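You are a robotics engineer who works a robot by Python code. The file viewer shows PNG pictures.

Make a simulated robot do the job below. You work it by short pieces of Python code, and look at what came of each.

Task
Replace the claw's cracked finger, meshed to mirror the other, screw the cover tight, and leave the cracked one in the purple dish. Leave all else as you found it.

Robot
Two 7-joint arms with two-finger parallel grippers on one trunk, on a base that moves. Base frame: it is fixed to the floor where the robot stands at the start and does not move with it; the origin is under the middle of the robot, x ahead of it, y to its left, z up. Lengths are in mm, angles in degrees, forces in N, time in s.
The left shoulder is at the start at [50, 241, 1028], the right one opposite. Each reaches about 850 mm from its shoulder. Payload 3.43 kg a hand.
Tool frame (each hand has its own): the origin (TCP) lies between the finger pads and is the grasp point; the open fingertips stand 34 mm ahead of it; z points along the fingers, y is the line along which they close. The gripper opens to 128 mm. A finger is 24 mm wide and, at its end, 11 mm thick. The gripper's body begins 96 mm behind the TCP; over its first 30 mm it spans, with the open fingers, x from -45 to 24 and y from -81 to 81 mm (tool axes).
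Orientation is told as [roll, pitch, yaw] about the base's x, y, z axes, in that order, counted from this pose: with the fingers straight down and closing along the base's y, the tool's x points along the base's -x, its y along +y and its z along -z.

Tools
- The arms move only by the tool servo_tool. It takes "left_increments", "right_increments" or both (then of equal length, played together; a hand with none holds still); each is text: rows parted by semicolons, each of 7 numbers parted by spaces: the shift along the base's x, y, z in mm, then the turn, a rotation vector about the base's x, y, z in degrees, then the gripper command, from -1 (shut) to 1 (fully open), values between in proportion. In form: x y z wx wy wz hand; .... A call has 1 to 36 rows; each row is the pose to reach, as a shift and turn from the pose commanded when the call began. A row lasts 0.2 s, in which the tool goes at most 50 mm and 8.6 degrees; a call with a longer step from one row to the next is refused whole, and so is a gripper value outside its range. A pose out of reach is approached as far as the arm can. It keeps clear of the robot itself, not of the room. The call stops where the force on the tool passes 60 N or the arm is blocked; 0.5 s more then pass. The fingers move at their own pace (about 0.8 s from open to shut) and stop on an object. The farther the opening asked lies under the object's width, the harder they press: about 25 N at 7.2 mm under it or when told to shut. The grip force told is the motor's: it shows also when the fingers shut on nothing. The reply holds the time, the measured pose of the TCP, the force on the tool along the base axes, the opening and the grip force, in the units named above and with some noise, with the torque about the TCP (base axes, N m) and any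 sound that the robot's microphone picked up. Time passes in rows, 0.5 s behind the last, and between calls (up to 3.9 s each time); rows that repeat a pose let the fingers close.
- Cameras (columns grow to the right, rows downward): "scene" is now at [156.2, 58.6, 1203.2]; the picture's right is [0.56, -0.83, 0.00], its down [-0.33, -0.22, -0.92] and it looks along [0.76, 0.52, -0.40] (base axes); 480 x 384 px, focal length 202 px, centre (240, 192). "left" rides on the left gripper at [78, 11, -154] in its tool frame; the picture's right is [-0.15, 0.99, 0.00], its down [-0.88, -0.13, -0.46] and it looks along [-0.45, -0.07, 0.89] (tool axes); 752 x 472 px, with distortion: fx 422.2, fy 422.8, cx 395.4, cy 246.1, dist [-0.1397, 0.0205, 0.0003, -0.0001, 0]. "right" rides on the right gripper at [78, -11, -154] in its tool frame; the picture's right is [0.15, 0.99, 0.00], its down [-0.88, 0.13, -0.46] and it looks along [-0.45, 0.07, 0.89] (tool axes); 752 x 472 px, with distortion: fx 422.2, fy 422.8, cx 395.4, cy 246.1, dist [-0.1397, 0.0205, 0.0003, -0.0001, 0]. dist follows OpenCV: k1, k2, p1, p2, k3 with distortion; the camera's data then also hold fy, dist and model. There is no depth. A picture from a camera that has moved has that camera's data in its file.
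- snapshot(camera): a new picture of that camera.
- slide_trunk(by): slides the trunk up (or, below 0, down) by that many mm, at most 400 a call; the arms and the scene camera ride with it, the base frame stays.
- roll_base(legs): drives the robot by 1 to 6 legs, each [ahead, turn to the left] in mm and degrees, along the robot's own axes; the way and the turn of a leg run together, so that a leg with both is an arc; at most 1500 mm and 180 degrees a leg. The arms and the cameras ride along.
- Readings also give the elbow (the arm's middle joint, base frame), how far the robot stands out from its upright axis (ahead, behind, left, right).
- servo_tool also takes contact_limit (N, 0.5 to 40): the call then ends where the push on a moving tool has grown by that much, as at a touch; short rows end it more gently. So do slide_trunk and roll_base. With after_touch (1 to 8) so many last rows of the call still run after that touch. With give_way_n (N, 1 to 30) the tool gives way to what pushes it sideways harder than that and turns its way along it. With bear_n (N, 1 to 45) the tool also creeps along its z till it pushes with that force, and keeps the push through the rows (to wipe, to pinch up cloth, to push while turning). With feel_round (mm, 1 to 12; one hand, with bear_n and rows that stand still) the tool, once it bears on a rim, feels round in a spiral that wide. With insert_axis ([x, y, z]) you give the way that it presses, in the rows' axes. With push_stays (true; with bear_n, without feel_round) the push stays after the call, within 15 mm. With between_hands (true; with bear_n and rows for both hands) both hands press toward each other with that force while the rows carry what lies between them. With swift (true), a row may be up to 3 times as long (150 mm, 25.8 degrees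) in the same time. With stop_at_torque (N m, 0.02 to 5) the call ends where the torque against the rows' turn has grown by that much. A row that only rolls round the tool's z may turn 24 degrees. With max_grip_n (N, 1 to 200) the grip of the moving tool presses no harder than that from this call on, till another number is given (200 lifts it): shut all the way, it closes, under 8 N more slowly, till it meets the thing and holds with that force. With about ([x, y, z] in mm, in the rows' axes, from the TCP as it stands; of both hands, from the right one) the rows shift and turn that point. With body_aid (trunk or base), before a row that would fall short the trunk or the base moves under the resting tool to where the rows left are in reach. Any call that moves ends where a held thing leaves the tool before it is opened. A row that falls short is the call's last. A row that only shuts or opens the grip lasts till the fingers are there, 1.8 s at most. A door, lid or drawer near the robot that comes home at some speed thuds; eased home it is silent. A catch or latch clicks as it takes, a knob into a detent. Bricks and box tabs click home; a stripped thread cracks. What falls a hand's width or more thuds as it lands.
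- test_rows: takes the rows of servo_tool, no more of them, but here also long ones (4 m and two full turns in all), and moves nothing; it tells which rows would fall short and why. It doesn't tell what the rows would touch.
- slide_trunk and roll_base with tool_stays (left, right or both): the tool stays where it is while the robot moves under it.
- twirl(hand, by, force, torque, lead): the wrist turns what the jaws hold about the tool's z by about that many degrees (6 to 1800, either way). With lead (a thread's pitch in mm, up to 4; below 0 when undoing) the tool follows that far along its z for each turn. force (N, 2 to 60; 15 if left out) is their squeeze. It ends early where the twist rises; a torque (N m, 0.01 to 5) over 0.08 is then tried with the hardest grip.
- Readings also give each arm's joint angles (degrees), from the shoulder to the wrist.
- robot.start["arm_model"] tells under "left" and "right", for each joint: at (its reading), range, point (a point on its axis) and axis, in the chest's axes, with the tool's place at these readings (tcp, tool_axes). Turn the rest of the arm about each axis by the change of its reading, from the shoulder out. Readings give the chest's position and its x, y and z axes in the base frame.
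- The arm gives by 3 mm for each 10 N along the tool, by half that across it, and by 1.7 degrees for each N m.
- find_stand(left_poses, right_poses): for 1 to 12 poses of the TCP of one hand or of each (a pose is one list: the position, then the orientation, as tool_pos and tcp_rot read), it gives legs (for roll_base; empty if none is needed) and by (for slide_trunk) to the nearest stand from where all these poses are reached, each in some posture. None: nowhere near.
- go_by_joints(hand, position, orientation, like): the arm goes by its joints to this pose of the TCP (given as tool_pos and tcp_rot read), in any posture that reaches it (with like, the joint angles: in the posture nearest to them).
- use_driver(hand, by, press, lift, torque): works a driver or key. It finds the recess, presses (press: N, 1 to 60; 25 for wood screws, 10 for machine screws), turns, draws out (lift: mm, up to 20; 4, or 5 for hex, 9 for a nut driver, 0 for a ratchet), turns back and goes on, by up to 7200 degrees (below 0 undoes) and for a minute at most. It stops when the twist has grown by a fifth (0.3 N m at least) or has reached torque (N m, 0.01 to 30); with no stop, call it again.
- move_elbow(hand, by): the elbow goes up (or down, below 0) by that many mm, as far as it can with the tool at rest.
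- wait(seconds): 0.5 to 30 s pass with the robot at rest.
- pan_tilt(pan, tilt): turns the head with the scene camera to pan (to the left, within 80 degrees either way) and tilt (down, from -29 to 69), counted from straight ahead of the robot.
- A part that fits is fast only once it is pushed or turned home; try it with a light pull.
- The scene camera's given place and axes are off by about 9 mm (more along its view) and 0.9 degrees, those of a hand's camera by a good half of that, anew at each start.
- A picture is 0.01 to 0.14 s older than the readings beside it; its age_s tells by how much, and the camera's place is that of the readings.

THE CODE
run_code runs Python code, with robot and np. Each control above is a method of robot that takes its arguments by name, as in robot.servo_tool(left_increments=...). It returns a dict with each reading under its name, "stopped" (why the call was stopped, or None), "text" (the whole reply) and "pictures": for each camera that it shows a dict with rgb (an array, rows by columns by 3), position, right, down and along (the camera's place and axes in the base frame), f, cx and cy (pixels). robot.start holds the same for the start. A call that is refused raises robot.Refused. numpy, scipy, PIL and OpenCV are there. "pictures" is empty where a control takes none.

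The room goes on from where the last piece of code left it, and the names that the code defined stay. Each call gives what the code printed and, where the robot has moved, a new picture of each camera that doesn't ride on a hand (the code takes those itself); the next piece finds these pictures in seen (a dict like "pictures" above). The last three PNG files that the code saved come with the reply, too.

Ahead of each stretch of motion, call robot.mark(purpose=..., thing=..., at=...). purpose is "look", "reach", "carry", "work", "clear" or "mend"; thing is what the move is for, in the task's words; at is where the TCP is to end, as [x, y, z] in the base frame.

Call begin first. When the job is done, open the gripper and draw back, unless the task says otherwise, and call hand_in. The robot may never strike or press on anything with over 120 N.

Request:
begin()

```text
The code runs in /workdir/runs/start0.
clock: 0.0
left_tool_pos: [294.4, 394.8, 1081.7]
left_tcp_rot: [-0.1, -0.1, 0.0]
left_ft_force: [1.1, -0.3, 0.0]
left_wrist_torque: [0.01, 0.01, -0.01]
left_grip_width: 128.2
left_grasp_force: 0.3
left_joint angles: [12.2, 125.5, 18.4, 103.4, 133.6, -107.9, 22.8]
left_elbow: [27.3, 491.3, 1212.9]
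right_tool_pos: [370.0, 48.2, 1105.0]
right_tcp_rot: [0.0, 0.1, -0.1]
right_ft_force: [0.2, 0.2, -0.4]
right_wrist_torque: [0.01, 0.01, 0.0]
right_grip_width: 128.0
right_grasp_force: 0.1
right_joint angles: [124.0, -2.0, -73.4, 66.1, 117.7, -115.2, 79.5]
right_elbow: [302.9, -211.4, 1204.0]
trunk travel left (down, up): [-199.0, 202.0]
robot x, y, heading: [3.2, 1.6, -0.0]
stands out: [415.0, 280.0, 562.0, 294.0]
chest position: [0.5, -0.4, 1028.7]
chest axes: [[1.0, 0.0, 0.0], [0.0, 1.0, 0.0], [0.0, 0.0, 1.0]]
head pan, tilt: [34.2, 23.6]
at 0 s; pictures: scene
```

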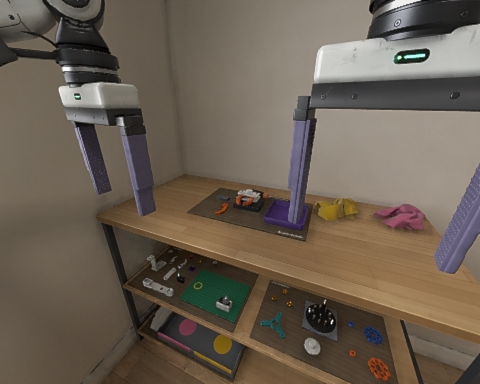

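```python
from PIL import Image
import json
print(robot.start.keys())
print(robot.start['arm_model'])
def save(p,name,crop=None,s=1):
    im=Image.fromarray(np.asarray(p['rgb']).astype(np.uint8))
    if crop: im=im.crop(crop)
    if s!=1: im=im.resize((int(im.width*s),int(im.height*s)),Image.LANCZOS)
    im.save(name)
P={}
for c in ['scene','left','right']:
    r=robot.snapshot(camera=c)
    P[c]=r['pictures'][c]
    print(c,{k:v for k,v in P[c].items() if k!='rgb'})
save(P['scene'],'s.png',(170,160,350,260),6)
save(P['left'],'l.png',s=1.5)
save(P['right'],'r.png',s=1.5)
```

```text
dict_keys(['stopped', 'text', 'clock', 'left_tool_pos', 'left_tcp_rot', 'left_ft_force', 'left_wrist_torque', 'left_grip_width', 'left_grasp_force', 'left_joint angles', 'left_elbow', 'right_tool_pos', 'right_tcp_rot', 'right_ft_force', 'right_wrist_torque', 'right_grip_width', 'right_grasp_force', 'right_joint angles', 'right_elbow', 'trunk travel left (down, up)', 'robot x, y, heading', 'stands out', 'chest position', 'chest axes', 'head pan, tilt', 'pictures', 'arm_model'])
{'left': {'at': [12.23, 125.49, 18.44, 103.42, 133.64, -107.94, 22.77], 'range': [[-66.0, 170.0], [-23.0, 147.0], [-147.0, 147.0], [2.0, 144.0], [-164.0, 164.0], [-115.0, 115.0], [-172.0, 172.0]], 'point': [[50.0, 176.8, 0.0], [50.0, 241.2, 0.0], [38.6, 316.9, 52.8], [29.3, 489.9, 184.9], [115.2, 469.6, 227.7], [294.2, 394.6, 290.7], [294.2, 394.6, 235.7]], 'axis': [[0.0, -1.0, 0.0], [0.9773, 0.0, 0.2118], [0.1229, -0.8142, -0.5674], [0.4727, 0.5507, -0.6879], [-0.8773, 0.3675, -0.3086], [-0.3862, -0.9224, -0.0006], [-0.0008, -0.0003, 1.0]], 'slides': [False, False, False, False, False, False, False], 'tcp': [294.4, 394.7, 54.7], 'tool_axes': [[-1.0, -0.0009, -0.0008], [-0.0009, 1.0, 0.0003], [0.0008, 0.0003, -1.0]]},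 'right': {'at': [123.95, -2.03, -73.42, 66.06, 117.73, -115.16, 79.51], 'range': [[-66.0, 170.0], [-23.0, 147.0], [-147.0, 147.0], [2.0, 144.0], [-164.0, 164.0], [-115.0, 115.0], [-172.0, 172.0]], 'point': [[50.0, -176.7, 0.0], [50.0, -241.1, 0.0], [127.1, -237.9, 51.9], [303.2, -211.0, 177.4], [335.8, -132.7, 226.7], [369.4, 48.8, 313.5], [369.5, 48.8, 258.5]], 'axis': [[0.0, -1.0, 0.0], [0.5585, 0.0, -0.8295], [0.829, 0.0354, 0.5582], [-0.5269, -0.2852, 0.8006], [0.1651, 0.8897, 0.4256], [0.9832, -0.1828, 0.0008], [0.0008, 0.0003, -1.0]], 'slides': [False, False, False, False, False, False, False], 'tcp': [369.6, 48.8, 77.5], 'tool_axes': [[-1.0, 0.0007, -0.0008], [0.0007, 1.0, 0.0003], [0.0008, 0.0003, -1.0]]}}
scene {'position': array([ 156.2,   58.6, 1203.2]), 'right': array([ 0.5622, -0.827 ,  0.    ]), 'down': array([-0.3308, -0.2249, -0.9165]), 'along': array([ 0.758 ,  0.5152, -0.4   ]), 'f': 201.8, 'cx': 240.0, 'cy': 192.0, 'age_s': 0.104}
left {'position': array([ 216.2,  406. , 1235.1]), 'right': array([1.461e-01, 9.893e-01, 4.000e-04]), 'down': array([ 0.88  , -0.1302,  0.4569]), 'along': array([ 0.4521, -0.0663, -0.8895]), 'f': 422.2, 'cx': 395.4, 'cy': 246.1, 'fy': 422.8, 'dist': array([-1.397e-01,  2.050e-02,  3.000e-04, -1.000e-04,  0.000e+00]), 'model': 'radial', 'age_s': 0.093}
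right {'position': array([ 292.2,   37.2, 1259.2]), 'right': array([-1.469e-01,  9.891e-01, -2.000e-04]), 'down': array([0.8801, 0.1308, 0.4563]), 'along': array([ 0.4513,  0.0669, -0.8898]), 'f': 422.2, 'cx': 395.4, 'cy': 246.1, 'fy': 422.8, 'dist': array([-1.397e-01,  2.050e-02,  3.000e-04, -1.000e-04,  0.000e+00]), 'model': 'radial', 'age_s': 0.101}
at 0 s; pictures: s.png, l.png, r.png
```

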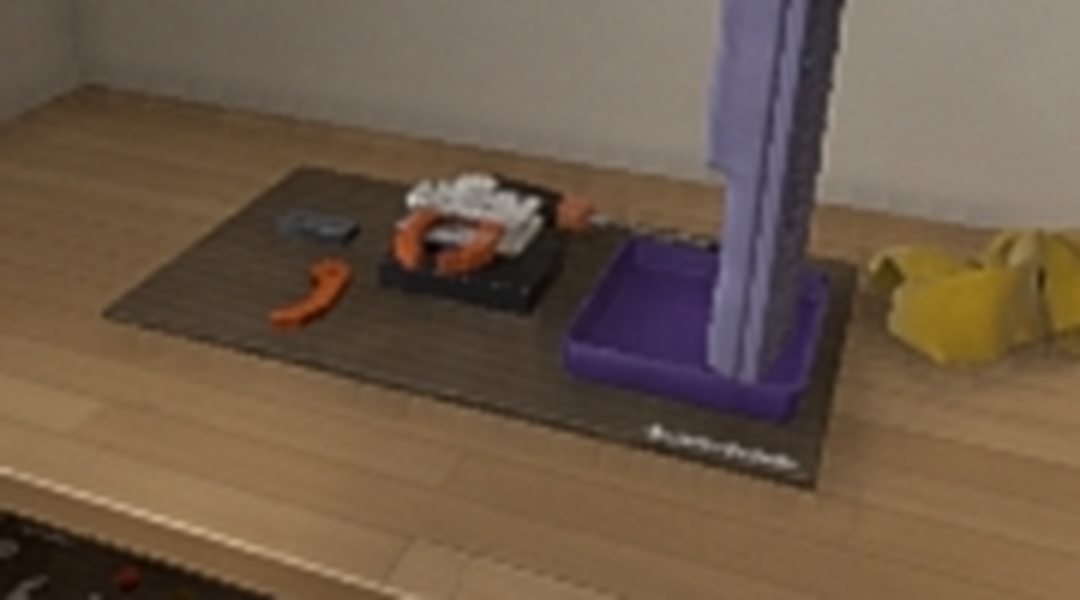

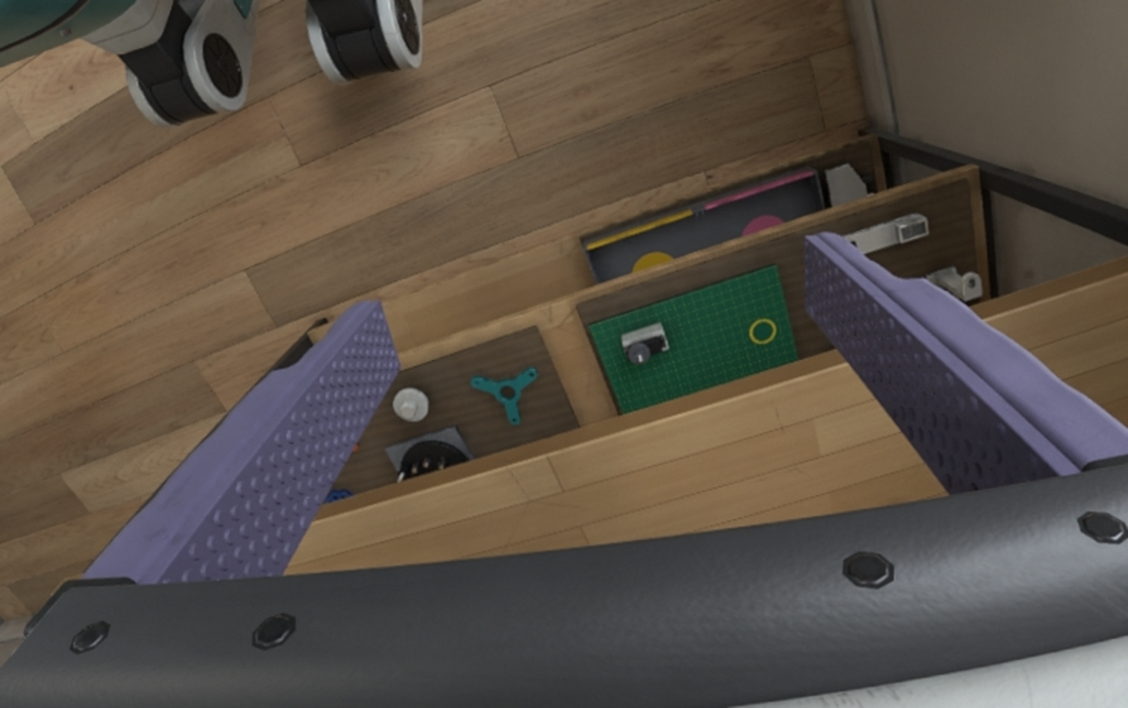

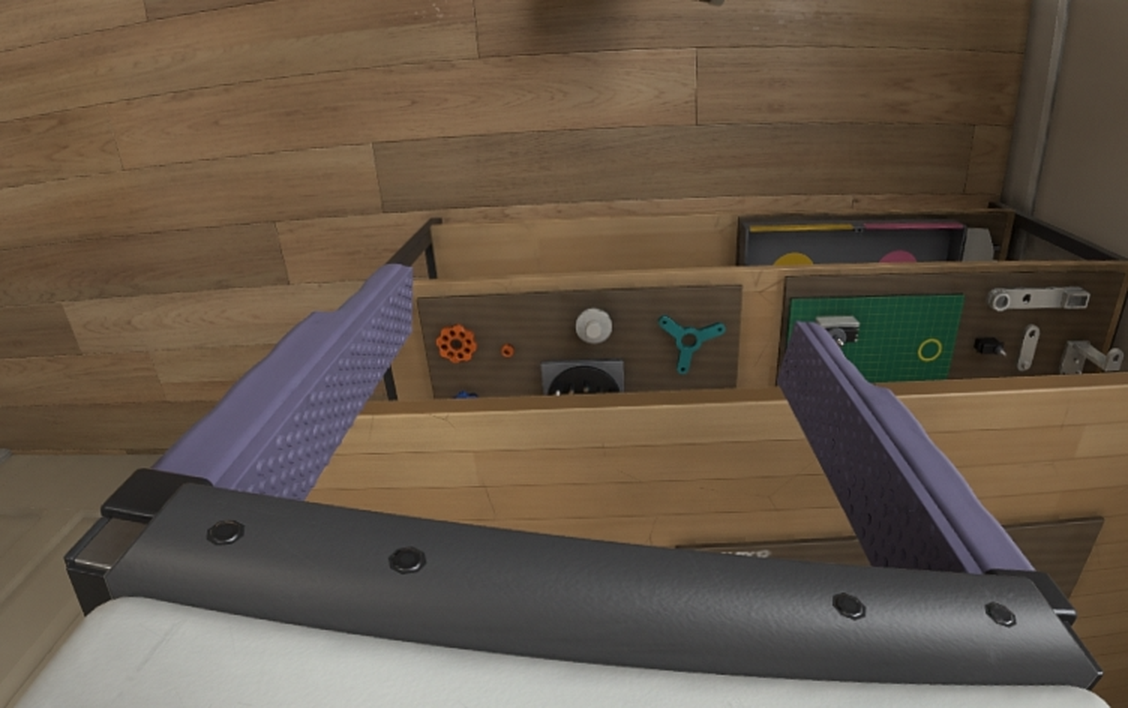

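```python
import cv2
from scipy.spatial.transform import Rotation as Rot
def ray(p,u,v):
    if 'dist' in p:
        K=np.array([[p['f'],0,p['cx']],[0,p['fy'],p['cy']],[0,0,1]])
        x,y=cv2.undistortPointsIter(np.array([[[u,v]]],float),K,np.array(p['dist'],float),None,None,(3,100,1e-9))[0,0]
    else:
        x,y=(u-p['cx'])/p['f'],(v-p['cy'])/p['f']
    d=x*np.array(p['right'])+y*np.array(p['down'])+np.array(p['along'])
    return np.array(p['position'],float),d/np.linalg.norm(d)
def onz(p,u,v,z):
    o,d=ray(p,u,v); return o+d*(z-o[2])/d[2]
def tri(obs):
    A=np.zeros((3,3));b=np.zeros(3);R=[]
    for p,u,v in obs:
        o,d=ray(p,u,v);M=np.eye(3)-np.outer(d,d);A+=M;b+=M@o;R.append((o,M))
    X=np.linalg.solve(A,b)
    return X,[round(float(np.linalg.norm(M@(X-o))),2) for o,M in R]
def proj(p,X):
    X=np.atleast_2d(np.array(X,float))-p['position']
    c=np.stack([X@p['right'],X@p['down'],X@p['along']],1)
    x,y=c[:,0]/c[:,2],c[:,1]/c[:,2]
    if 'dist' in p:
        k1,k2,p1,p2,k3=p['dist'];r2=x*x+y*y;k=1+k1*r2+k2*r2*r2+k3*r2**3
        x,y=x*k+2*p1*x*y+p2*(r2+2*x*x),y*k+p1*(r2+2*y*y)+2*p2*x*y
    return np.stack([x*p['f']+p['cx'],y*p.get('fy',p['f'])+p['cy']],1)
np.set_printoptions(precision=2,suppress=True,linewidth=160)
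S,R_,L_=P['scene'],P['right'],P['left']
print(tri([(S,187.3,212.7),(R_,735.3,344.7)]))
print(tri([(S,305.8,241.5),(R_,451.3,364.7)]))
print('ring',tri([(S,198,286),(R_,930/1.5,349/1.5),(L_,762/1.5,331/1.5)]))
for z in (820,850,880):
    print(z,'edge',onz(R_,400/1.5,415/1.5,z),onz(R_,1100/1.5,387/1.5,z),onz(L_,330/1.5,520/1.5,z),onz(L_,1100/1.5,283/1.5,z),onz(S,98,214,z),onz(S,470,334,z))
    print(' claw',onz(S,249,200,z),'finger',onz(S,222,209,z),'dish',onz(S,286,214,z), 'back',onz(S,184,174,z))
save(S,'s.png',s=2.5)
```

```text
(array([608.68, 612.05, 815.06]), [1.72, 1.72])
(array([691.67, 176.54, 814.05]), [0.6, 0.6])
ring (array([593.96, 583.59, 453.62]), [3.54, 2.41, 4.17])
820 edge [580.04 -80.41 820.  ] [466.82 512.68 820.  ] [539.63 126.62 820.  ] [410.69 767.18 820.  ] [406.35 880.79 820.  ] [ 583.8  -156.16  820.  ]
 claw [832.4  470.84 820.  ] finger [702.23 516.33 820.  ] dish [807.82 290.22 820.  ] back [916.57 979.43 820.  ]
850 edge [560.38 -72.38 850.  ] [454.89 480.2  850.  ] [516.26 146.81 850.  ] [396.63 741.08 850.  ] [386.76 816.42 850.  ] [ 550.33 -139.35  850.  ]
 claw [779.46 438.57 850.  ] finger [659.48 480.49 850.  ] dish [756.8  272.09 850.  ] back [857.04 907.34 850.  ]
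880 edge [540.72 -64.35 880.  ] [442.96 447.72 880.  ] [492.88 167.   880.  ] [382.58 714.98 880.  ] [367.18 752.05 880.  ] [ 516.85 -122.54  880.  ]
 claw [726.52 406.29 880.  ] finger [616.74 444.66 880.  ] dish [705.79 253.95 880.  ] back [797.52 835.25 880.  ]
at 0 s; pictures: s.png
```

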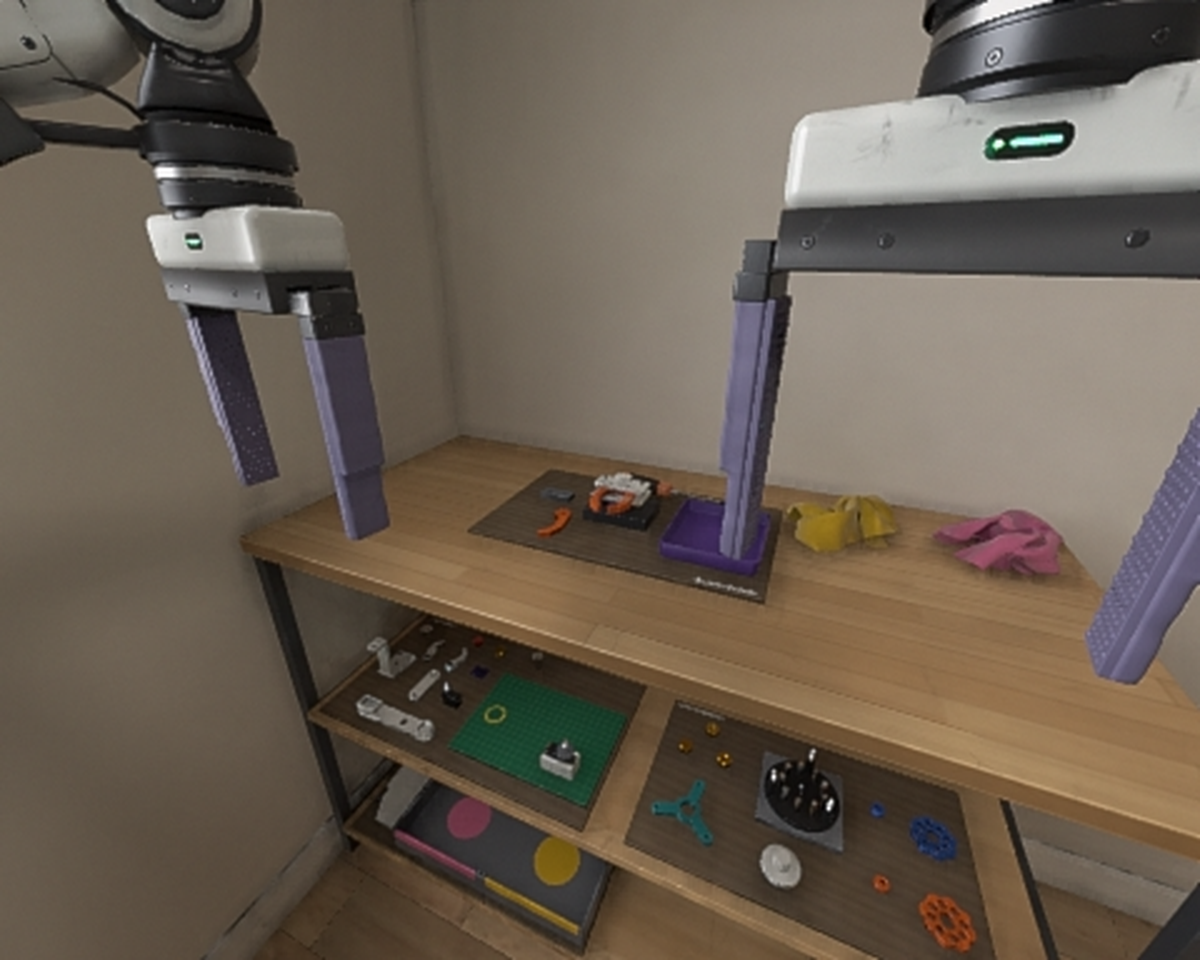

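```python
n=np.array([np.cos(np.radians(11)),np.sin(np.radians(11)),0]);t=np.array([-n[1],n[0],0])
def nt(X): return np.array([X@n,X@t,X[2]])
for nm,X in [('wall',onz(R_,1020/1.5,50/1.5,0)),('wall',onz(R_,1003/1.5,190/1.5,0)),('wallL',onz(L_,862/1.5,100/1.5,0)),('leg',onz(R_,436/1.5,220/1.5,0)),('leg',onz(R_,995/1.5,205/1.5,0)),('edge',onz(R_,400/1.5,415/1.5,815)),('edge',onz(R_,1100/1.5,387/1.5,815)),('shelf',onz(R_,700/1.5,268/1.5,450)),
  ('claw knob',onz(S,249.5,191,875)),('claw base fr',onz(S,170+530/6,160+312/6,815)),('claw base fl',onz(S,170+380/6,160+285/6,815)),('spare',onz(S,222,209,820)),('grey',onz(S,170+318/6,160+226/6,820)),('orange',onz(S,170+575/6,160+213/6,825)),('dish',onz(S,286,214,825))]:
    print(nm,X,nt(X))
print('wheels',onz(L_,175/1.5,122/1.5,60),onz(L_,360/1.5,80/1.5,60),onz(L_,250/1.5,60/1.5,60),onz(L_,420/1.5,30/1.5,60))
print(robot.find_stand(left_poses=[[780,440,890,0,0,11],[780,440,980,0,0,11],[705,518,850,0,0,11],[800,288,870,0,0,11]]))
print(robot.find_stand(left_poses=[[780,440,890,0,0,11],[705,518,850,0,0,11]],right_poses=[[780,440,890,0,0,11],[800,288,870,0,0,11]]))
acc=[np.asarray(robot.snapshot(camera='scene')['pictures']['scene']['rgb']).astype(float) for i in range(8)]
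save({'rgb':np.mean(acc,0)},'s.png',(205,178,305,228),12)
```

```text
wall [119.95 850.37   0.  ] [280.   811.86   0.  ]
wall [389.64 916.68   0.  ] [557.39 825.49   0.  ]
wallL [355.1  897.92   0.  ] [519.91 813.67   0.  ]
leg [ 642.43 -232.44    0.  ] [ 586.28 -350.75    0.  ]
leg [423.3 910.8   0. ] [589.31 813.3    0.  ]
edge [583.32 -81.75 815.  ] [ 557.   -191.55  815.  ]
edge [468.8  518.09 815.  ] [559.05 419.12 815.  ]
shelf [531.5 217.1 450. ] [563.16 111.7  450.  ]
claw knob [808.61 454.79 875.  ] [880.53 292.15 875.  ]
claw base fr [770.17 389.02 815.  ] [830.25 234.92 815.  ]
claw base fl [745.45 492.07 815.  ] [825.65 340.79 815.  ]
spare [702.23 516.33 820.  ] [787.85 372.85 820.  ]
grey [787.48 579.35 820.  ] [883.55 418.45 820.  ]
orange [905.73 427.28 825.  ] [970.62 246.61 825.  ]
dish [799.32 287.2  825.  ] [839.43 129.41 825.  ]
wheels [ 183.43 -381.41   60.  ] [187.42  -4.25  60.  ] [ 112.13 -195.81   60.  ] [126.91 121.07  60.  ]
{'stopped': None, 'text': 'legs: [[0.0, 33.7], [270.4, 0.0], [0.0, -48.7]]\nby: 0.0', 'legs': [[0.0, 33.7], [270.4, 0.0], [0.0, -48.7]], 'by': 0.0, 'pictures': {}}
{'stopped': None, 'text': 'legs: None\nby: None', 'legs': None, 'by': None, 'pictures': {}}
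at 0 s; pictures: scene, s.png
```

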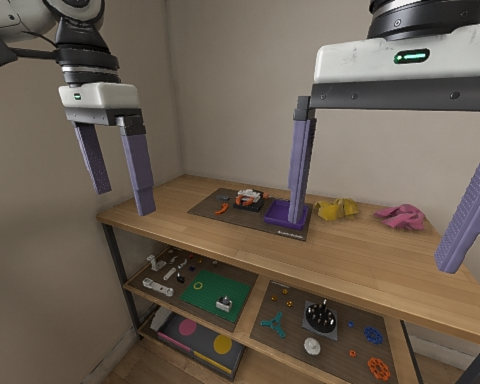

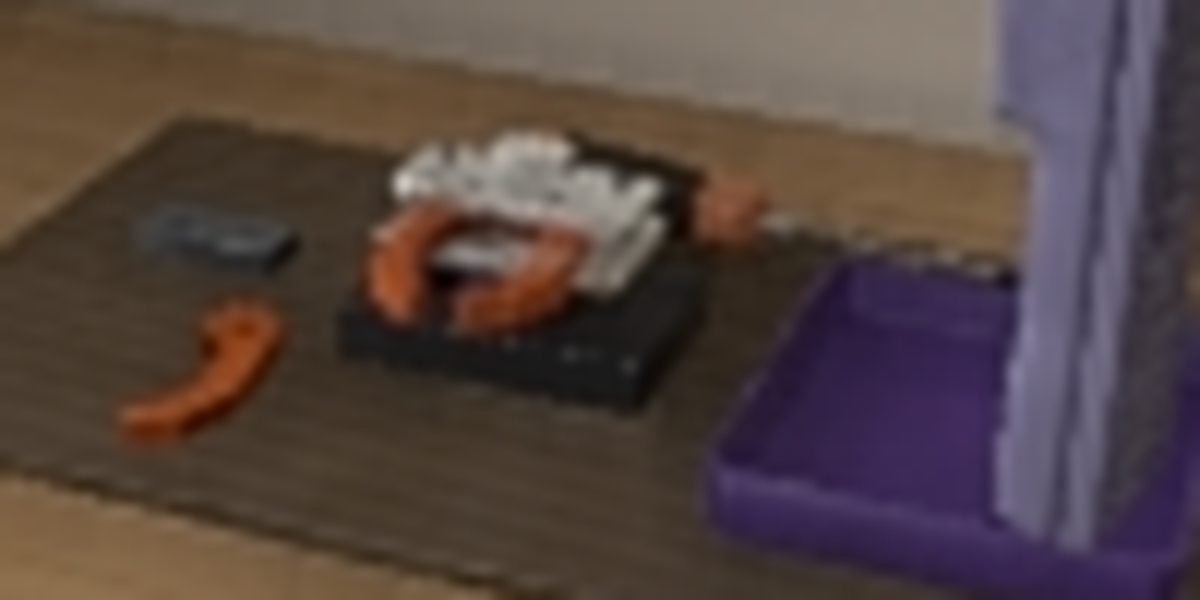

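```python
robot.mark(purpose="reach",thing="the claw on the bench",at=[540,585,1082])
r=robot.roll_base(legs=[[0,75],[332,-75]])
print(r['text'])
last=r
```

```text
clock: 7.0
left_tool_pos: [551.5, 570.0, 1082.3]
left_tcp_rot: [0.0, 0.0, -1.4]
left_ft_force: [0.0, -0.2, 0.0]
left_wrist_torque: [-0.01, 0.01, 0.05]
left_grip_width: 128.2
left_grasp_force: 0.0
left_joint angles: [12.2, 125.5, 18.4, 103.5, 133.6, -108.0, 22.8]
left_elbow: [287.8, 673.6, 1209.5]
right_tool_pos: [619.0, 223.7, 1105.6]
right_tcp_rot: [0.0, -0.1, -1.5]
right_ft_force: [-0.4, 0.0, -0.1]
right_wrist_torque: [0.01, -0.01, -0.01]
right_grip_width: 128.0
right_grasp_force: 0.1
right_joint angles: [123.9, -2.1, -73.4, 65.9, 117.6, -115.2, 79.5]
right_elbow: [546.3, -33.0, 1205.8]
trunk travel left (down, up): [-199.0, 202.0]
robot x, y, heading: [247.5, 182.7, -1.3]
stands out: [415.0, 280.0, 562.0, 294.0]
chest position: [247.6, 182.4, 1027.3]
chest axes: [[0.9997, -0.0249, 0.0], [0.0249, 0.9997, 0.0], [0.0, 0.0, 1.0]]
head pan, tilt: [34.2, 23.6]
cut short: leg 2
at 7 s; pictures: scene
```

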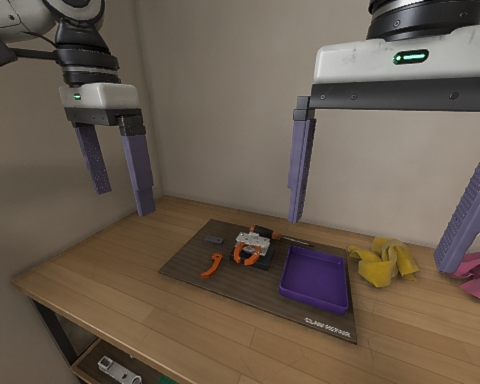

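```python
print(last['stopped'], last.keys())
def snap(c,k=4):
    ps=[robot.snapshot(camera=c)['pictures'][c] for i in range(k)]
    p=dict(ps[-1]);p['rgb']=np.mean([np.asarray(q['rgb']).astype(float) for q in ps],0)
    for key in ('position','right','down','along'): p[key]=np.mean([q[key] for q in ps],0)
    return p
S1=snap('scene',8);L1=snap('left');R1=snap('right')
save(S1,'s.png',(190,210,330,290),9)
save(L1,'l.png',s=1.5);save(R1,'r.png',s=1.5)
```

```text
None dict_keys(['stopped', 'text', 'clock', 'left_tool_pos', 'left_tcp_rot', 'left_ft_force', 'left_wrist_torque', 'left_grip_width', 'left_grasp_force', 'left_joint angles', 'left_elbow', 'right_tool_pos', 'right_tcp_rot', 'right_ft_force', 'right_wrist_torque', 'right_grip_width', 'right_grasp_force', 'right_joint angles', 'right_elbow', 'trunk travel left (down, up)', 'robot x, y, heading', 'stands out', 'chest position', 'chest axes', 'head pan, tilt', 'cut short', 'pictures'])
at 7 s; pictures: s.png, l.png, r.png
```

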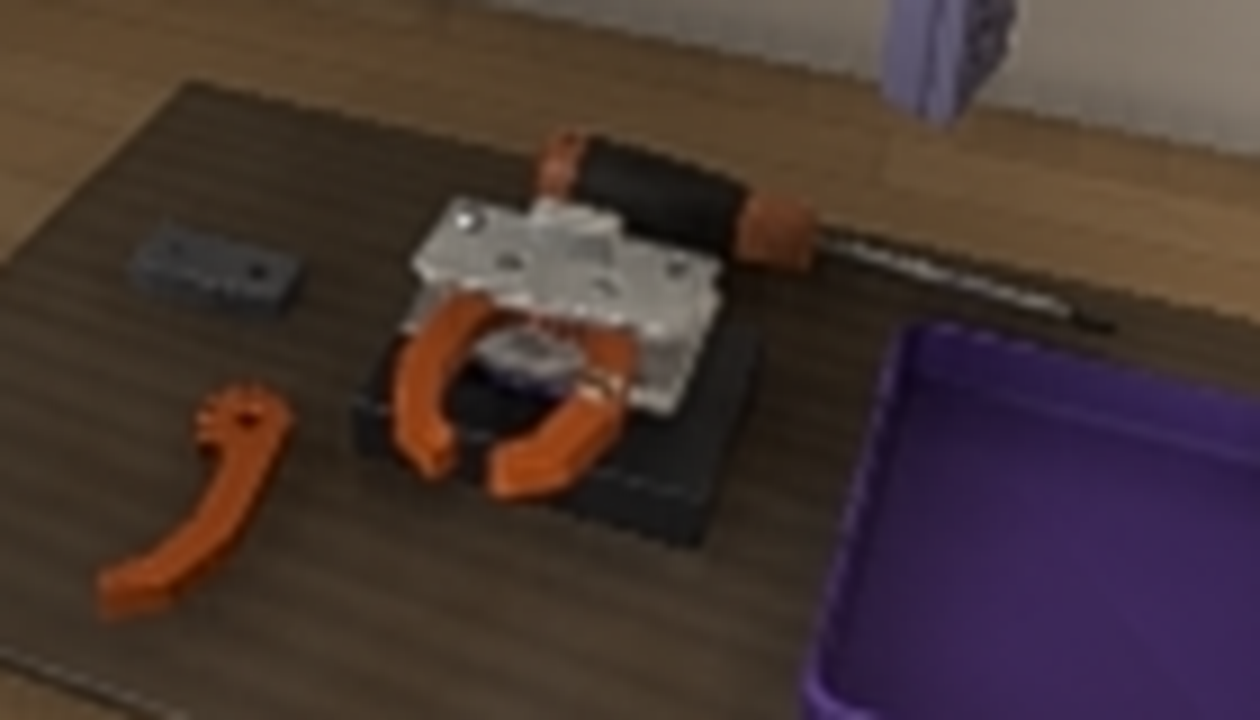

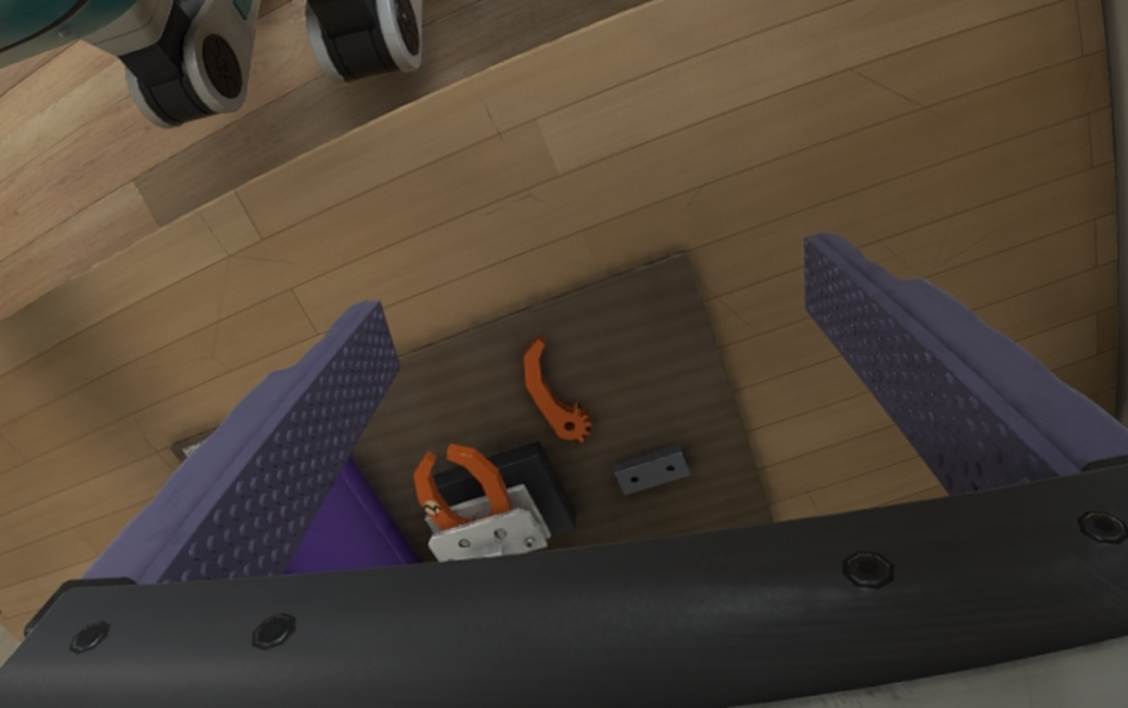

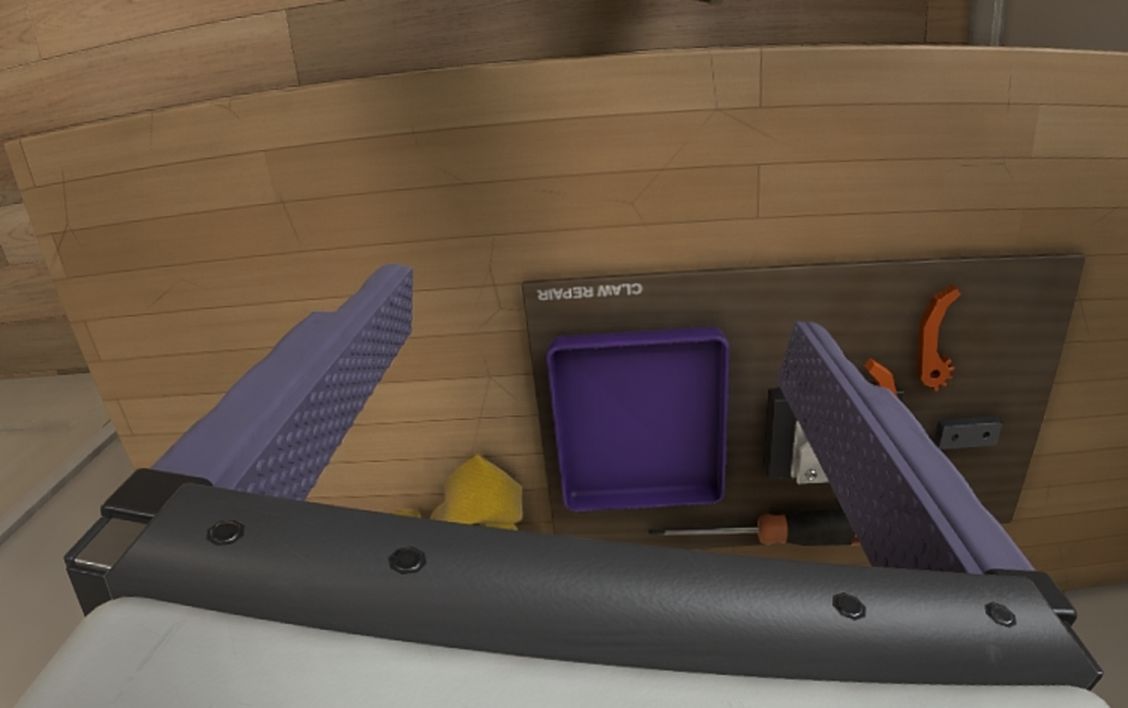

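```python
from PIL import ImageDraw
def view(p,name,crop,s,gamma=0.75,pts=None,lines=None,grid=10):
    a=np.clip(np.asarray(p['rgb']).astype(float)/255,0,1)**gamma*255
    x0,y0,x1,y1=crop
    im=Image.fromarray(a.astype(np.uint8)).crop(crop).resize((int((x1-x0)*s),int((y1-y0)*s)),Image.BICUBIC)
    d=ImageDraw.Draw(im)
    f=lambda u,v:((u-x0+0.5)*s,(v-y0+0.5)*s)
    if grid:
        for u in range((x0//grid+1)*grid,x1,grid):
            X=f(u,0)[0];d.line([X,0,X,8],fill='yellow');d.text((X-8,9),str(u),fill='yellow')
        for v in range((y0//grid+1)*grid,y1,grid):
            Y=f(0,v)[1];d.line([0,Y,8,Y],fill='yellow');d.text((10,Y-5),str(v),fill='yellow')
    if pts is not None:
        for u,v in proj(p,pts):
            X,Y=f(u,v);d.line([X-5,Y,X+5,Y],fill='lime');d.line([X,Y-5,X,Y+5],fill='lime')
    if lines is not None:
        for ln in lines:
            d.line([f(u,v) for u,v in proj(p,ln)],fill='cyan')
    im.save(name)
    return lambda X,Y:(p,X/s+x0-0.5,Y/s+y0-0.5)
vl=view(L1,'l.png',(260,215,480,385),6)
vr=view(R1,'r.png',(420,270,600,380),7)
vr2=view(R1,'r2.png',(570,180,690,310),8)
```

```text
at 7 s; pictures: l.png, r.png, r2.png
```

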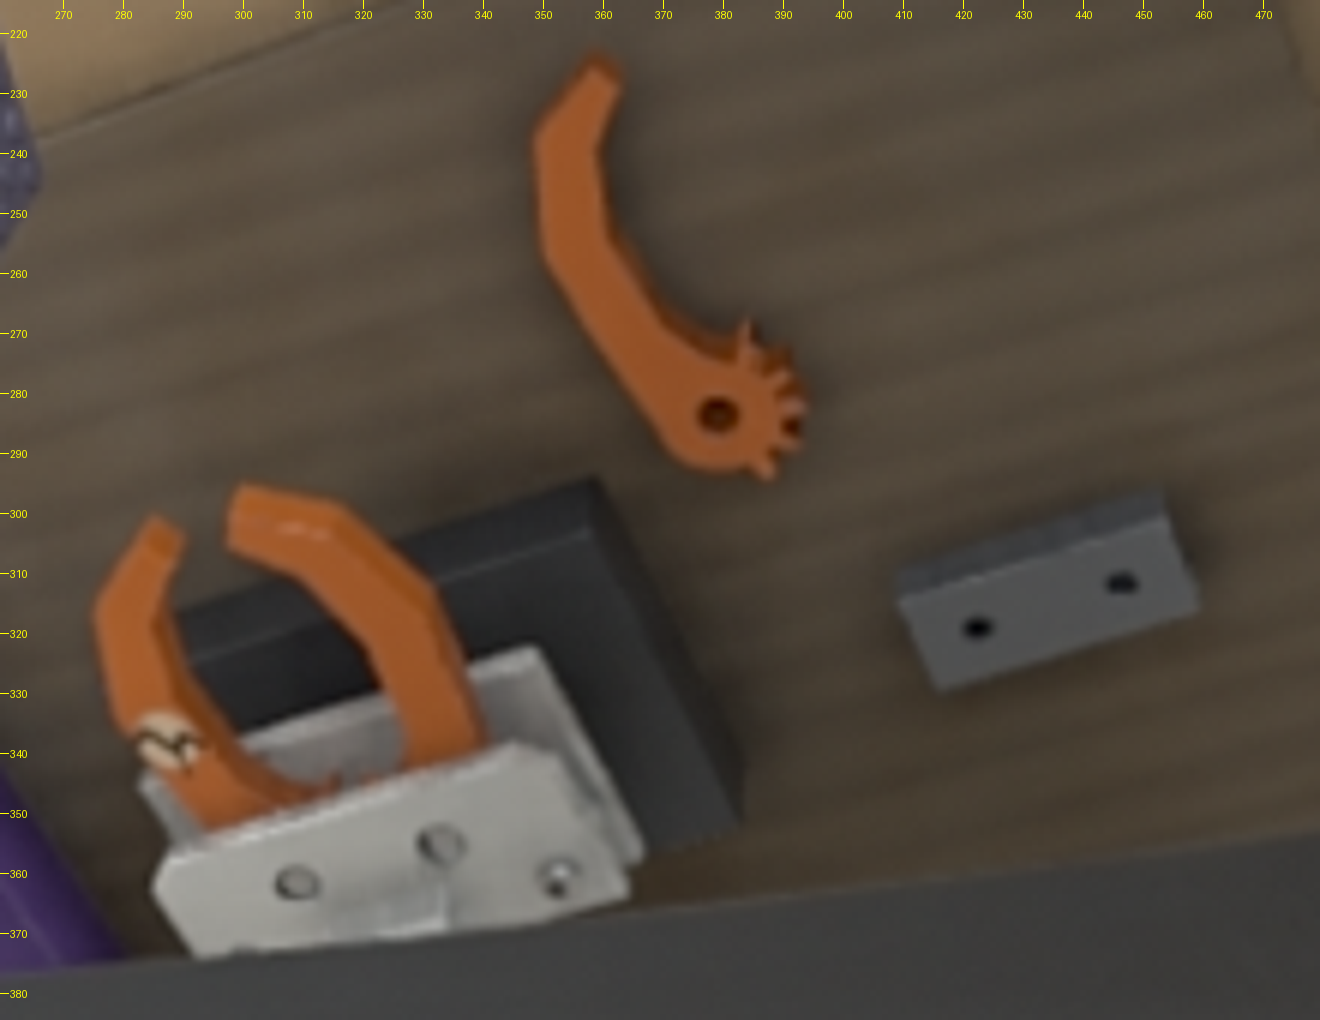

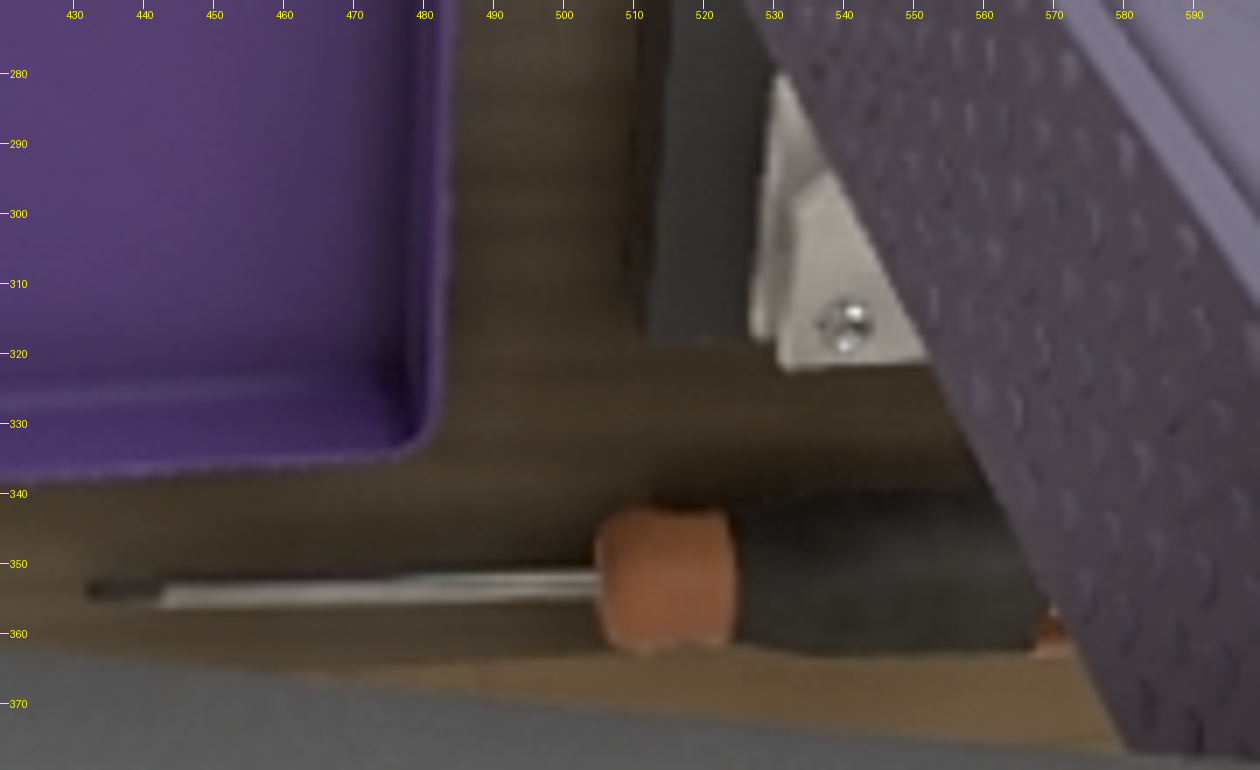

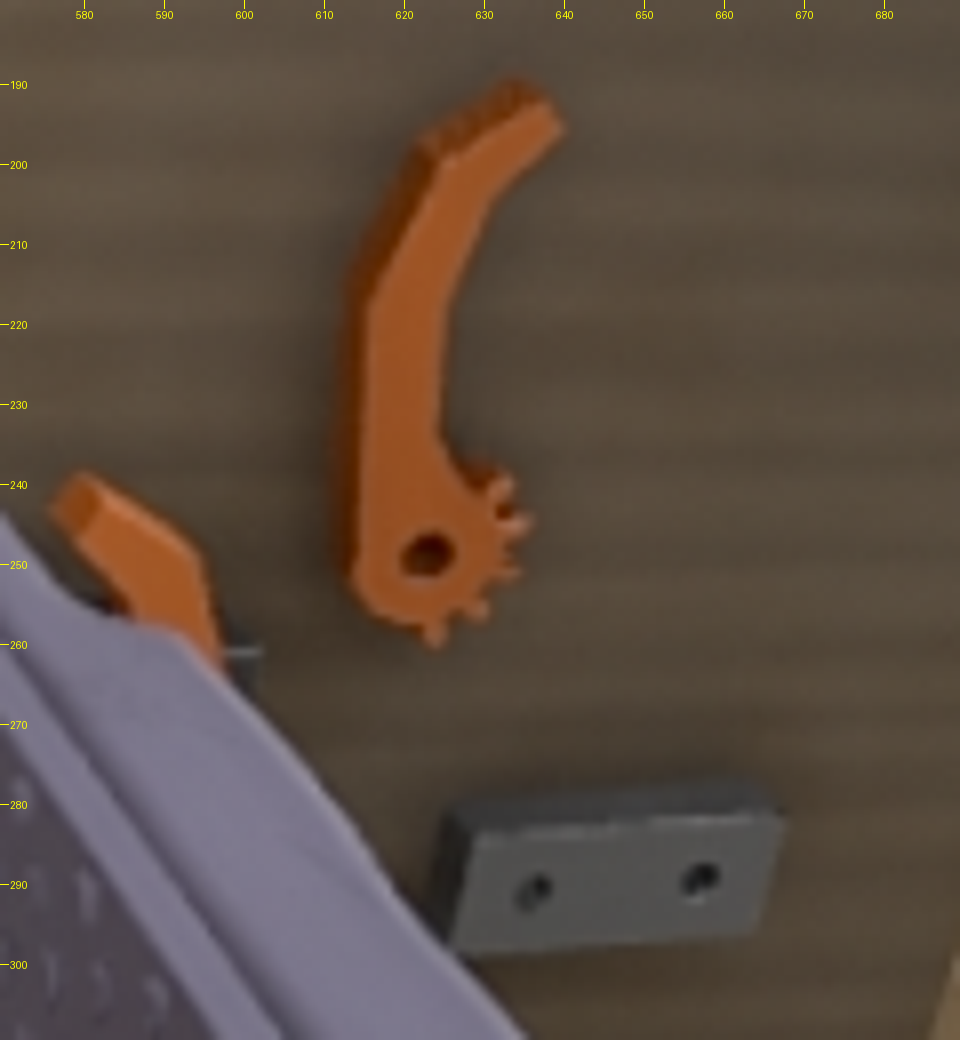

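```python
vs=lambda X,Y:(S1,X/9+190-0.5,Y/9+210-0.5)
def T(nm,*o):
    X,e=tri(o);print(nm,X,'nt',nt(X),e);return X
T('spare hole',vl(718,414),vr2(428,555))
T('blk h1',vl(978,628),vr2(533,891));T('blk h2',vl(1122,584),vr2(700,881))
T('blk c',vl(938,691),vr2(449,955))
T('mat corner',(L1,686/1.5,252/1.5),(R1,1083/1.5,255/1.5))
T('spare hole s',vl(718,414),vr2(428,555),vs(247,420))
T('left finger tip',vl(232,510),vr2(102,508))
T('screwL',vl(559,877),vs(468,219))
T('screwR',vr(846,327),vs(678,268))
T('pinL',vl(441,845),vs(510,262));T('pinR',vl(297,884),vs(605,286))
T('drv tip',vr(85,590),vs(1117,328));T('drv collar',vr(598,582),vs(812,240))
print(onz(*vr(85,590),828),onz(*vr(598,582),828),onz(*vr(735,578),828),onz(*vr(1050,570),828),onz(*vs(545,160),828),onz(*vs(812,240),828))
for u,v in [(553,348),(727,335),(722,500),(567,510)]: print('dish',onz(R1,u/1.5,v/1.5,840))
print('back edge',nt(onz(S1,163,196,815)),nt(onz(S1,330,227,815)))
```

```text
spare hole [733.12 520.42 815.74] nt [818.95 370.97 815.74] [2.63, 2.63]
blk h1 [791.5  563.09 816.19] nt [884.4  401.72 816.19] [1.54, 1.54]
blk h2 [786.74 593.57 815.27] nt [885.54 432.54 815.27] [1.84, 1.84]
blk c [805.13 552.62 816.92] nt [895.79 388.84 816.92] [1.17, 1.17]
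mat corner [617.7  627.82 797.86] nt [726.15 498.43 797.86] [4.49, 4.49]
spare hole s [731.09 520.57 823.01] nt [816.98 371.51 823.01] [4.66, 3.89, 4.86]
left finger tip [710.61 437.86 862.48] nt [781.1  294.23 862.48] [3.3, 3.3]
screwL [787.38 480.98 880.52] nt [864.69 321.9  880.52] [2.15, 2.15]
screwR [802.47 414.5  879.97] nt [866.82 253.77 879.97] [3.1, 3.1]
pinL [777.79 460.55 878.92] nt [851.38 303.68 878.92] [2.3, 2.3]
pinR [782.21 431.59 879.63] nt [850.19 274.41 879.63] [2.18, 2.18]
drv tip [914.64 311.66 828.19] nt [957.3  131.42 828.19] [3.01, 3.01]
drv collar [898.35 408.61 833.29] nt [959.81 229.69 833.29] [3.71, 3.71]
[914.11 308.63 828.  ] [901.8  406.92 828.  ] [898.26 433.65 828.  ] [890.71 496.71 828.  ] [899.89 517.12 828.  ] [907.1  415.19 828.  ]
dish [739.96 209.24 840.  ]
dish [714.22 333.92 840.  ]
dish [863.43 363.16 840.  ]
dish [889.04 234.62 840.  ]
back edge [1094.98  798.43  815.  ] [1104.4    87.18  815.  ]
at 7 s; pictures: none, as the robot has not moved
```

```python
from scipy.optimize import least_squares
from scipy.spatial.transform import Slerp
R0=np.diag([-1.,1,-1])
def Rm(rpy): return Rot.from_euler('xyz',rpy,degrees=True).as_matrix()@R0
def rpy(R): return Rot.from_matrix(R@R0.T).as_euler('xyz',degrees=True)
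def rv(v): return Rot.from_rotvec(np.radians(v)).as_matrix()
AM=robot.start['arm_model']
def fk(h,q):
    m=AM[h];R=np.eye(3);p=np.zeros(3);pts=[]
    for i in range(7):
        a=np.array(m['axis'][i]);c=np.array(m['point'][i]);pts.append(R@c+p)
        Ri=rv(a/np.linalg.norm(a)*(q[i]-m['at'][i]));p=p+R@(c-Ri@c);R=R@Ri
    return R@np.array(m['tcp'])+p,R@np.array(m['tool_axes']).T,pts
def ik(h,P,R,chest,head,q0,w=0.02):
    C=rv([0,0,head]);Pc=C.T@(np.array(P)-chest);Rc=C.T@R
    lo,hi=np.array(AM[h]['range']).T
    def f(q):
        p,Rr,_=fk(h,q);return np.r_[p-Pc,200*Rot.from_matrix(Rr@Rc.T).as_rotvec(),w*(q-q0)]
    s=least_squares(f,np.clip(q0,lo+.1,hi-.1),bounds=(lo,hi))
    return s.x,np.linalg.norm(s.fun[:6]),C@fk(h,s.x)[2][3]+chest
r=robot.snapshot(camera='left');print(r.keys(),r['text'])
ps=[robot.snapshot(camera='left')['pictures']['left'] for i in range(6)]
print(np.array([np.r_[q['position'],q['along']*1000] for q in ps]))
```

```text
dict_keys(['stopped', 'text', 'taken', 'pictures']) taken
[[ 473.9  583.5 1234.7  448.7  -77.1 -890.4]
 [ 473.9  583.5 1234.7  448.7  -77.1 -890.4]
 [ 473.9  583.5 1234.7  448.7  -77.1 -890.4]
 [ 473.9  583.5 1234.7  448.7  -77.1 -890.4]
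 [ 473.9  583.5 1234.7  448.7  -77.1 -890.4]
 [ 473.9  583.5 1234.7  448.7  -77.1 -890.4]]
at 7 s; pictures: none, as the robot has not moved
```

```python
from scipy.interpolate import PchipInterpolator
LOG=[]
CMD={h:[np.array(last[h+'_tool_pos'],float),Rm(last[h+'_tcp_rot']),128.] for h in ('left','right')}
def G(w): return float(np.clip(w/64-1,-1,1))
def plan(h,wps,v=40,wv=7.5,N=None,ease=True,start=None):
    """wps: list of (pos, rpy or matrix or None, opening or None) -> list of poses on a flowing path"""
    p0,Rc,g0=start or CMD[h]
    Ps=[p0];Rs=[Rc];Gs=[g0]
    for p,o,g in wps:
        Ps.append(Ps[-1] if p is None else np.array(p,float))
        Rs.append(Rs[-1] if o is None else (np.array(o) if np.ndim(o)==2 else Rm(o)))
        Gs.append(Gs[-1] if g is None else g)
    Rr=Rot.from_matrix(Rs)
    d=[max(np.linalg.norm(Ps[i+1]-Ps[i])/v,np.degrees((Rr[i+1]*Rr[i].inv()).magnitude())/wv,1e-3) for i in range(len(wps))]
    s=np.r_[0,np.cumsum(d)]
    fp=PchipInterpolator(s,np.array(Ps));fr=Slerp(s,Rr)
    if N is None: N=int(np.ceil(s[-1]))+(2 if ease else 0)
    wts=np.ones(N)
    if ease and N>=5: wts[[0,-1]]=.35;wts[[1,-2]]=.75
    elif ease and N>=3: wts[[0,-1]]=.5
    u=np.minimum(np.cumsum(wts)/wts.sum()*s[-1],s[-1])
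    return [(fp(x),fr(x).as_matrix(),float(np.interp(x,s,Gs))) for x in u]
def rows(h,poses):
    p0,Rc,_=CMD[h]
    return '; '.join(' '.join('%.3f'%x for x in np.r_[p-p0,np.degrees(Rot.from_matrix(R@Rc.T).as_rotvec())])+' %.4f'%G(g) for p,R,g in poses)
def brief(r,hs=('left','right')):
    print('t',r.get('clock'),'stopped:',r['stopped'])
    for h in hs:
        print(' ',h,r[h+'_tool_pos'],r[h+'_tcp_rot'],'F',r[h+'_ft_force'],'T',r[h+'_wrist_torque'],'w',r[h+'_grip_width'],'gf',r[h+'_grasp_force'],'\n    q',r[h+'_joint angles'],'elbow',r[h+'_elbow'])
    for k in r:
        if k not in robot.start and k!='pictures': print('  ',k,':',r[k])
def run(left=None,right=None,quiet=False,**kw):
    global last
    a={}
    if left and right:
        N=max(len(left),len(right));left=left+[left[-1]]*(N-len(left));right=right+[right[-1]]*(N-len(right))
    if left:a['left_increments']=rows('left',left)
    if right:a['right_increments']=rows('right',right)
    r=robot.servo_tool(**a,**kw);last=r;LOG.append(r)
    for h,ps in (('left',left),('right',right)):
        if ps:
            CMD[h]=[np.array(ps[-1][0]),ps[-1][1],ps[-1][2]]
            if r['stopped'] or any(k in kw for k in('bear_n','give_way_n')): sync(h)
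    if not quiet: brief(r,[h for h,ps in (('left',left),('right',right)) if ps])
    return r
def sync(h,r=None):
    r=r or last;CMD[h][0]=np.array(r[h+'_tool_pos'],float);CMD[h][1]=Rm(r[h+'_tcp_rot'])
def test(left=None,right=None):
    a={}
    if left and right:
        N=max(len(left),len(right));left=left+[left[-1]]*(N-len(left));right=right+[right[-1]]*(N-len(right))
    if left:a['left_increments']=rows('left',left)
    if right:a['right_increments']=rows('right',right)
    print(robot.test_rows(**a)['text'])
def B(nn,tt,z): return nn*n+tt*t+np.array([0,0,z])
for yaw in (-79,101):
    pl=plan('left',[(B(850,300,985),[0,0,yaw*.5],90),(B(958,248,925),[0,0,yaw],60),(B(958,248,852),None,50)])
    print(len(pl));test(pl)
    q=np.array(last['left_joint angles'])
    for p,R,g in pl[::3]+[pl[-1]]:
        q,e,el=ik('left',p,R,np.array(last['chest position']),-1.4,q);print(q.round(0),round(e,1),nt(el).round(0))
```

```text
16
left hand would fall short: row 10, 11, 12, 13, 14, 15, 16 (row 10: joint 1, 2 at its end (1 is at the shoulder); short by 19.0 mm and 4.0 degrees; another posture of the arm reaches the last pose; with body_aid the robot looks for a place from which the rows are in reach)
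[   9.  127.   20.  103.  134. -106.   21.] 0.0 [ 421.  598. 1218.]
[-16. 137.  30.  94. 135. -92.   7.] 0.0 [ 500.  540. 1247.]
[-36. 147.  38.  79. 135. -87. -10.] 0.0 [ 577.  475. 1234.]
[-66. 147.  78.  60. 106. -99. -27.] 10.8 [ 654.  452. 1134.]
[-66. 147.  70.  61. 110. -85. -51.] 42.7 [ 655.  453. 1131.]
[-66. 147.  56.  66. 116. -72. -52.] 43.7 [ 656.  454. 1127.]
[-66. 147.  56.  66. 116. -72. -52.] 43.7 [ 656.  454. 1127.]
18
left hand would fall short: row 11, 12, 13, 14, 15, 16, 17, 18 (row 11: joint 1, 2 at its end (1 is at the shoulder); short by 23.0 mm and 7.0 degrees; another posture of the arm reaches the last pose; with body_aid the robot looks for a place from which the rows are in reach)
[   9.  127.   19.  103.  134. -105.   25.] 0.0 [ 419.  596. 1221.]
[-12. 141.  23.  95. 140. -89.  43.] 0.0 [ 488.  525. 1264.]
[-34. 147.  36.  80. 136. -86.  67.] 0.0 [ 572.  477. 1238.]
[ -64.  147.   76.   61.  109. -101.   93.] 0.1 [ 651.  453. 1141.]
[-66. 147.  74.  60. 108. -91. 112.] 34.0 [ 655.  452. 1132.]
[-66. 147.  65.  63. 112. -80. 128.] 42.0 [ 656.  453. 1129.]
[-66. 147.  57.  66. 116. -72. 128.] 43.8 [ 656.  454. 1127.]
at 7 s; pictures: scene
```

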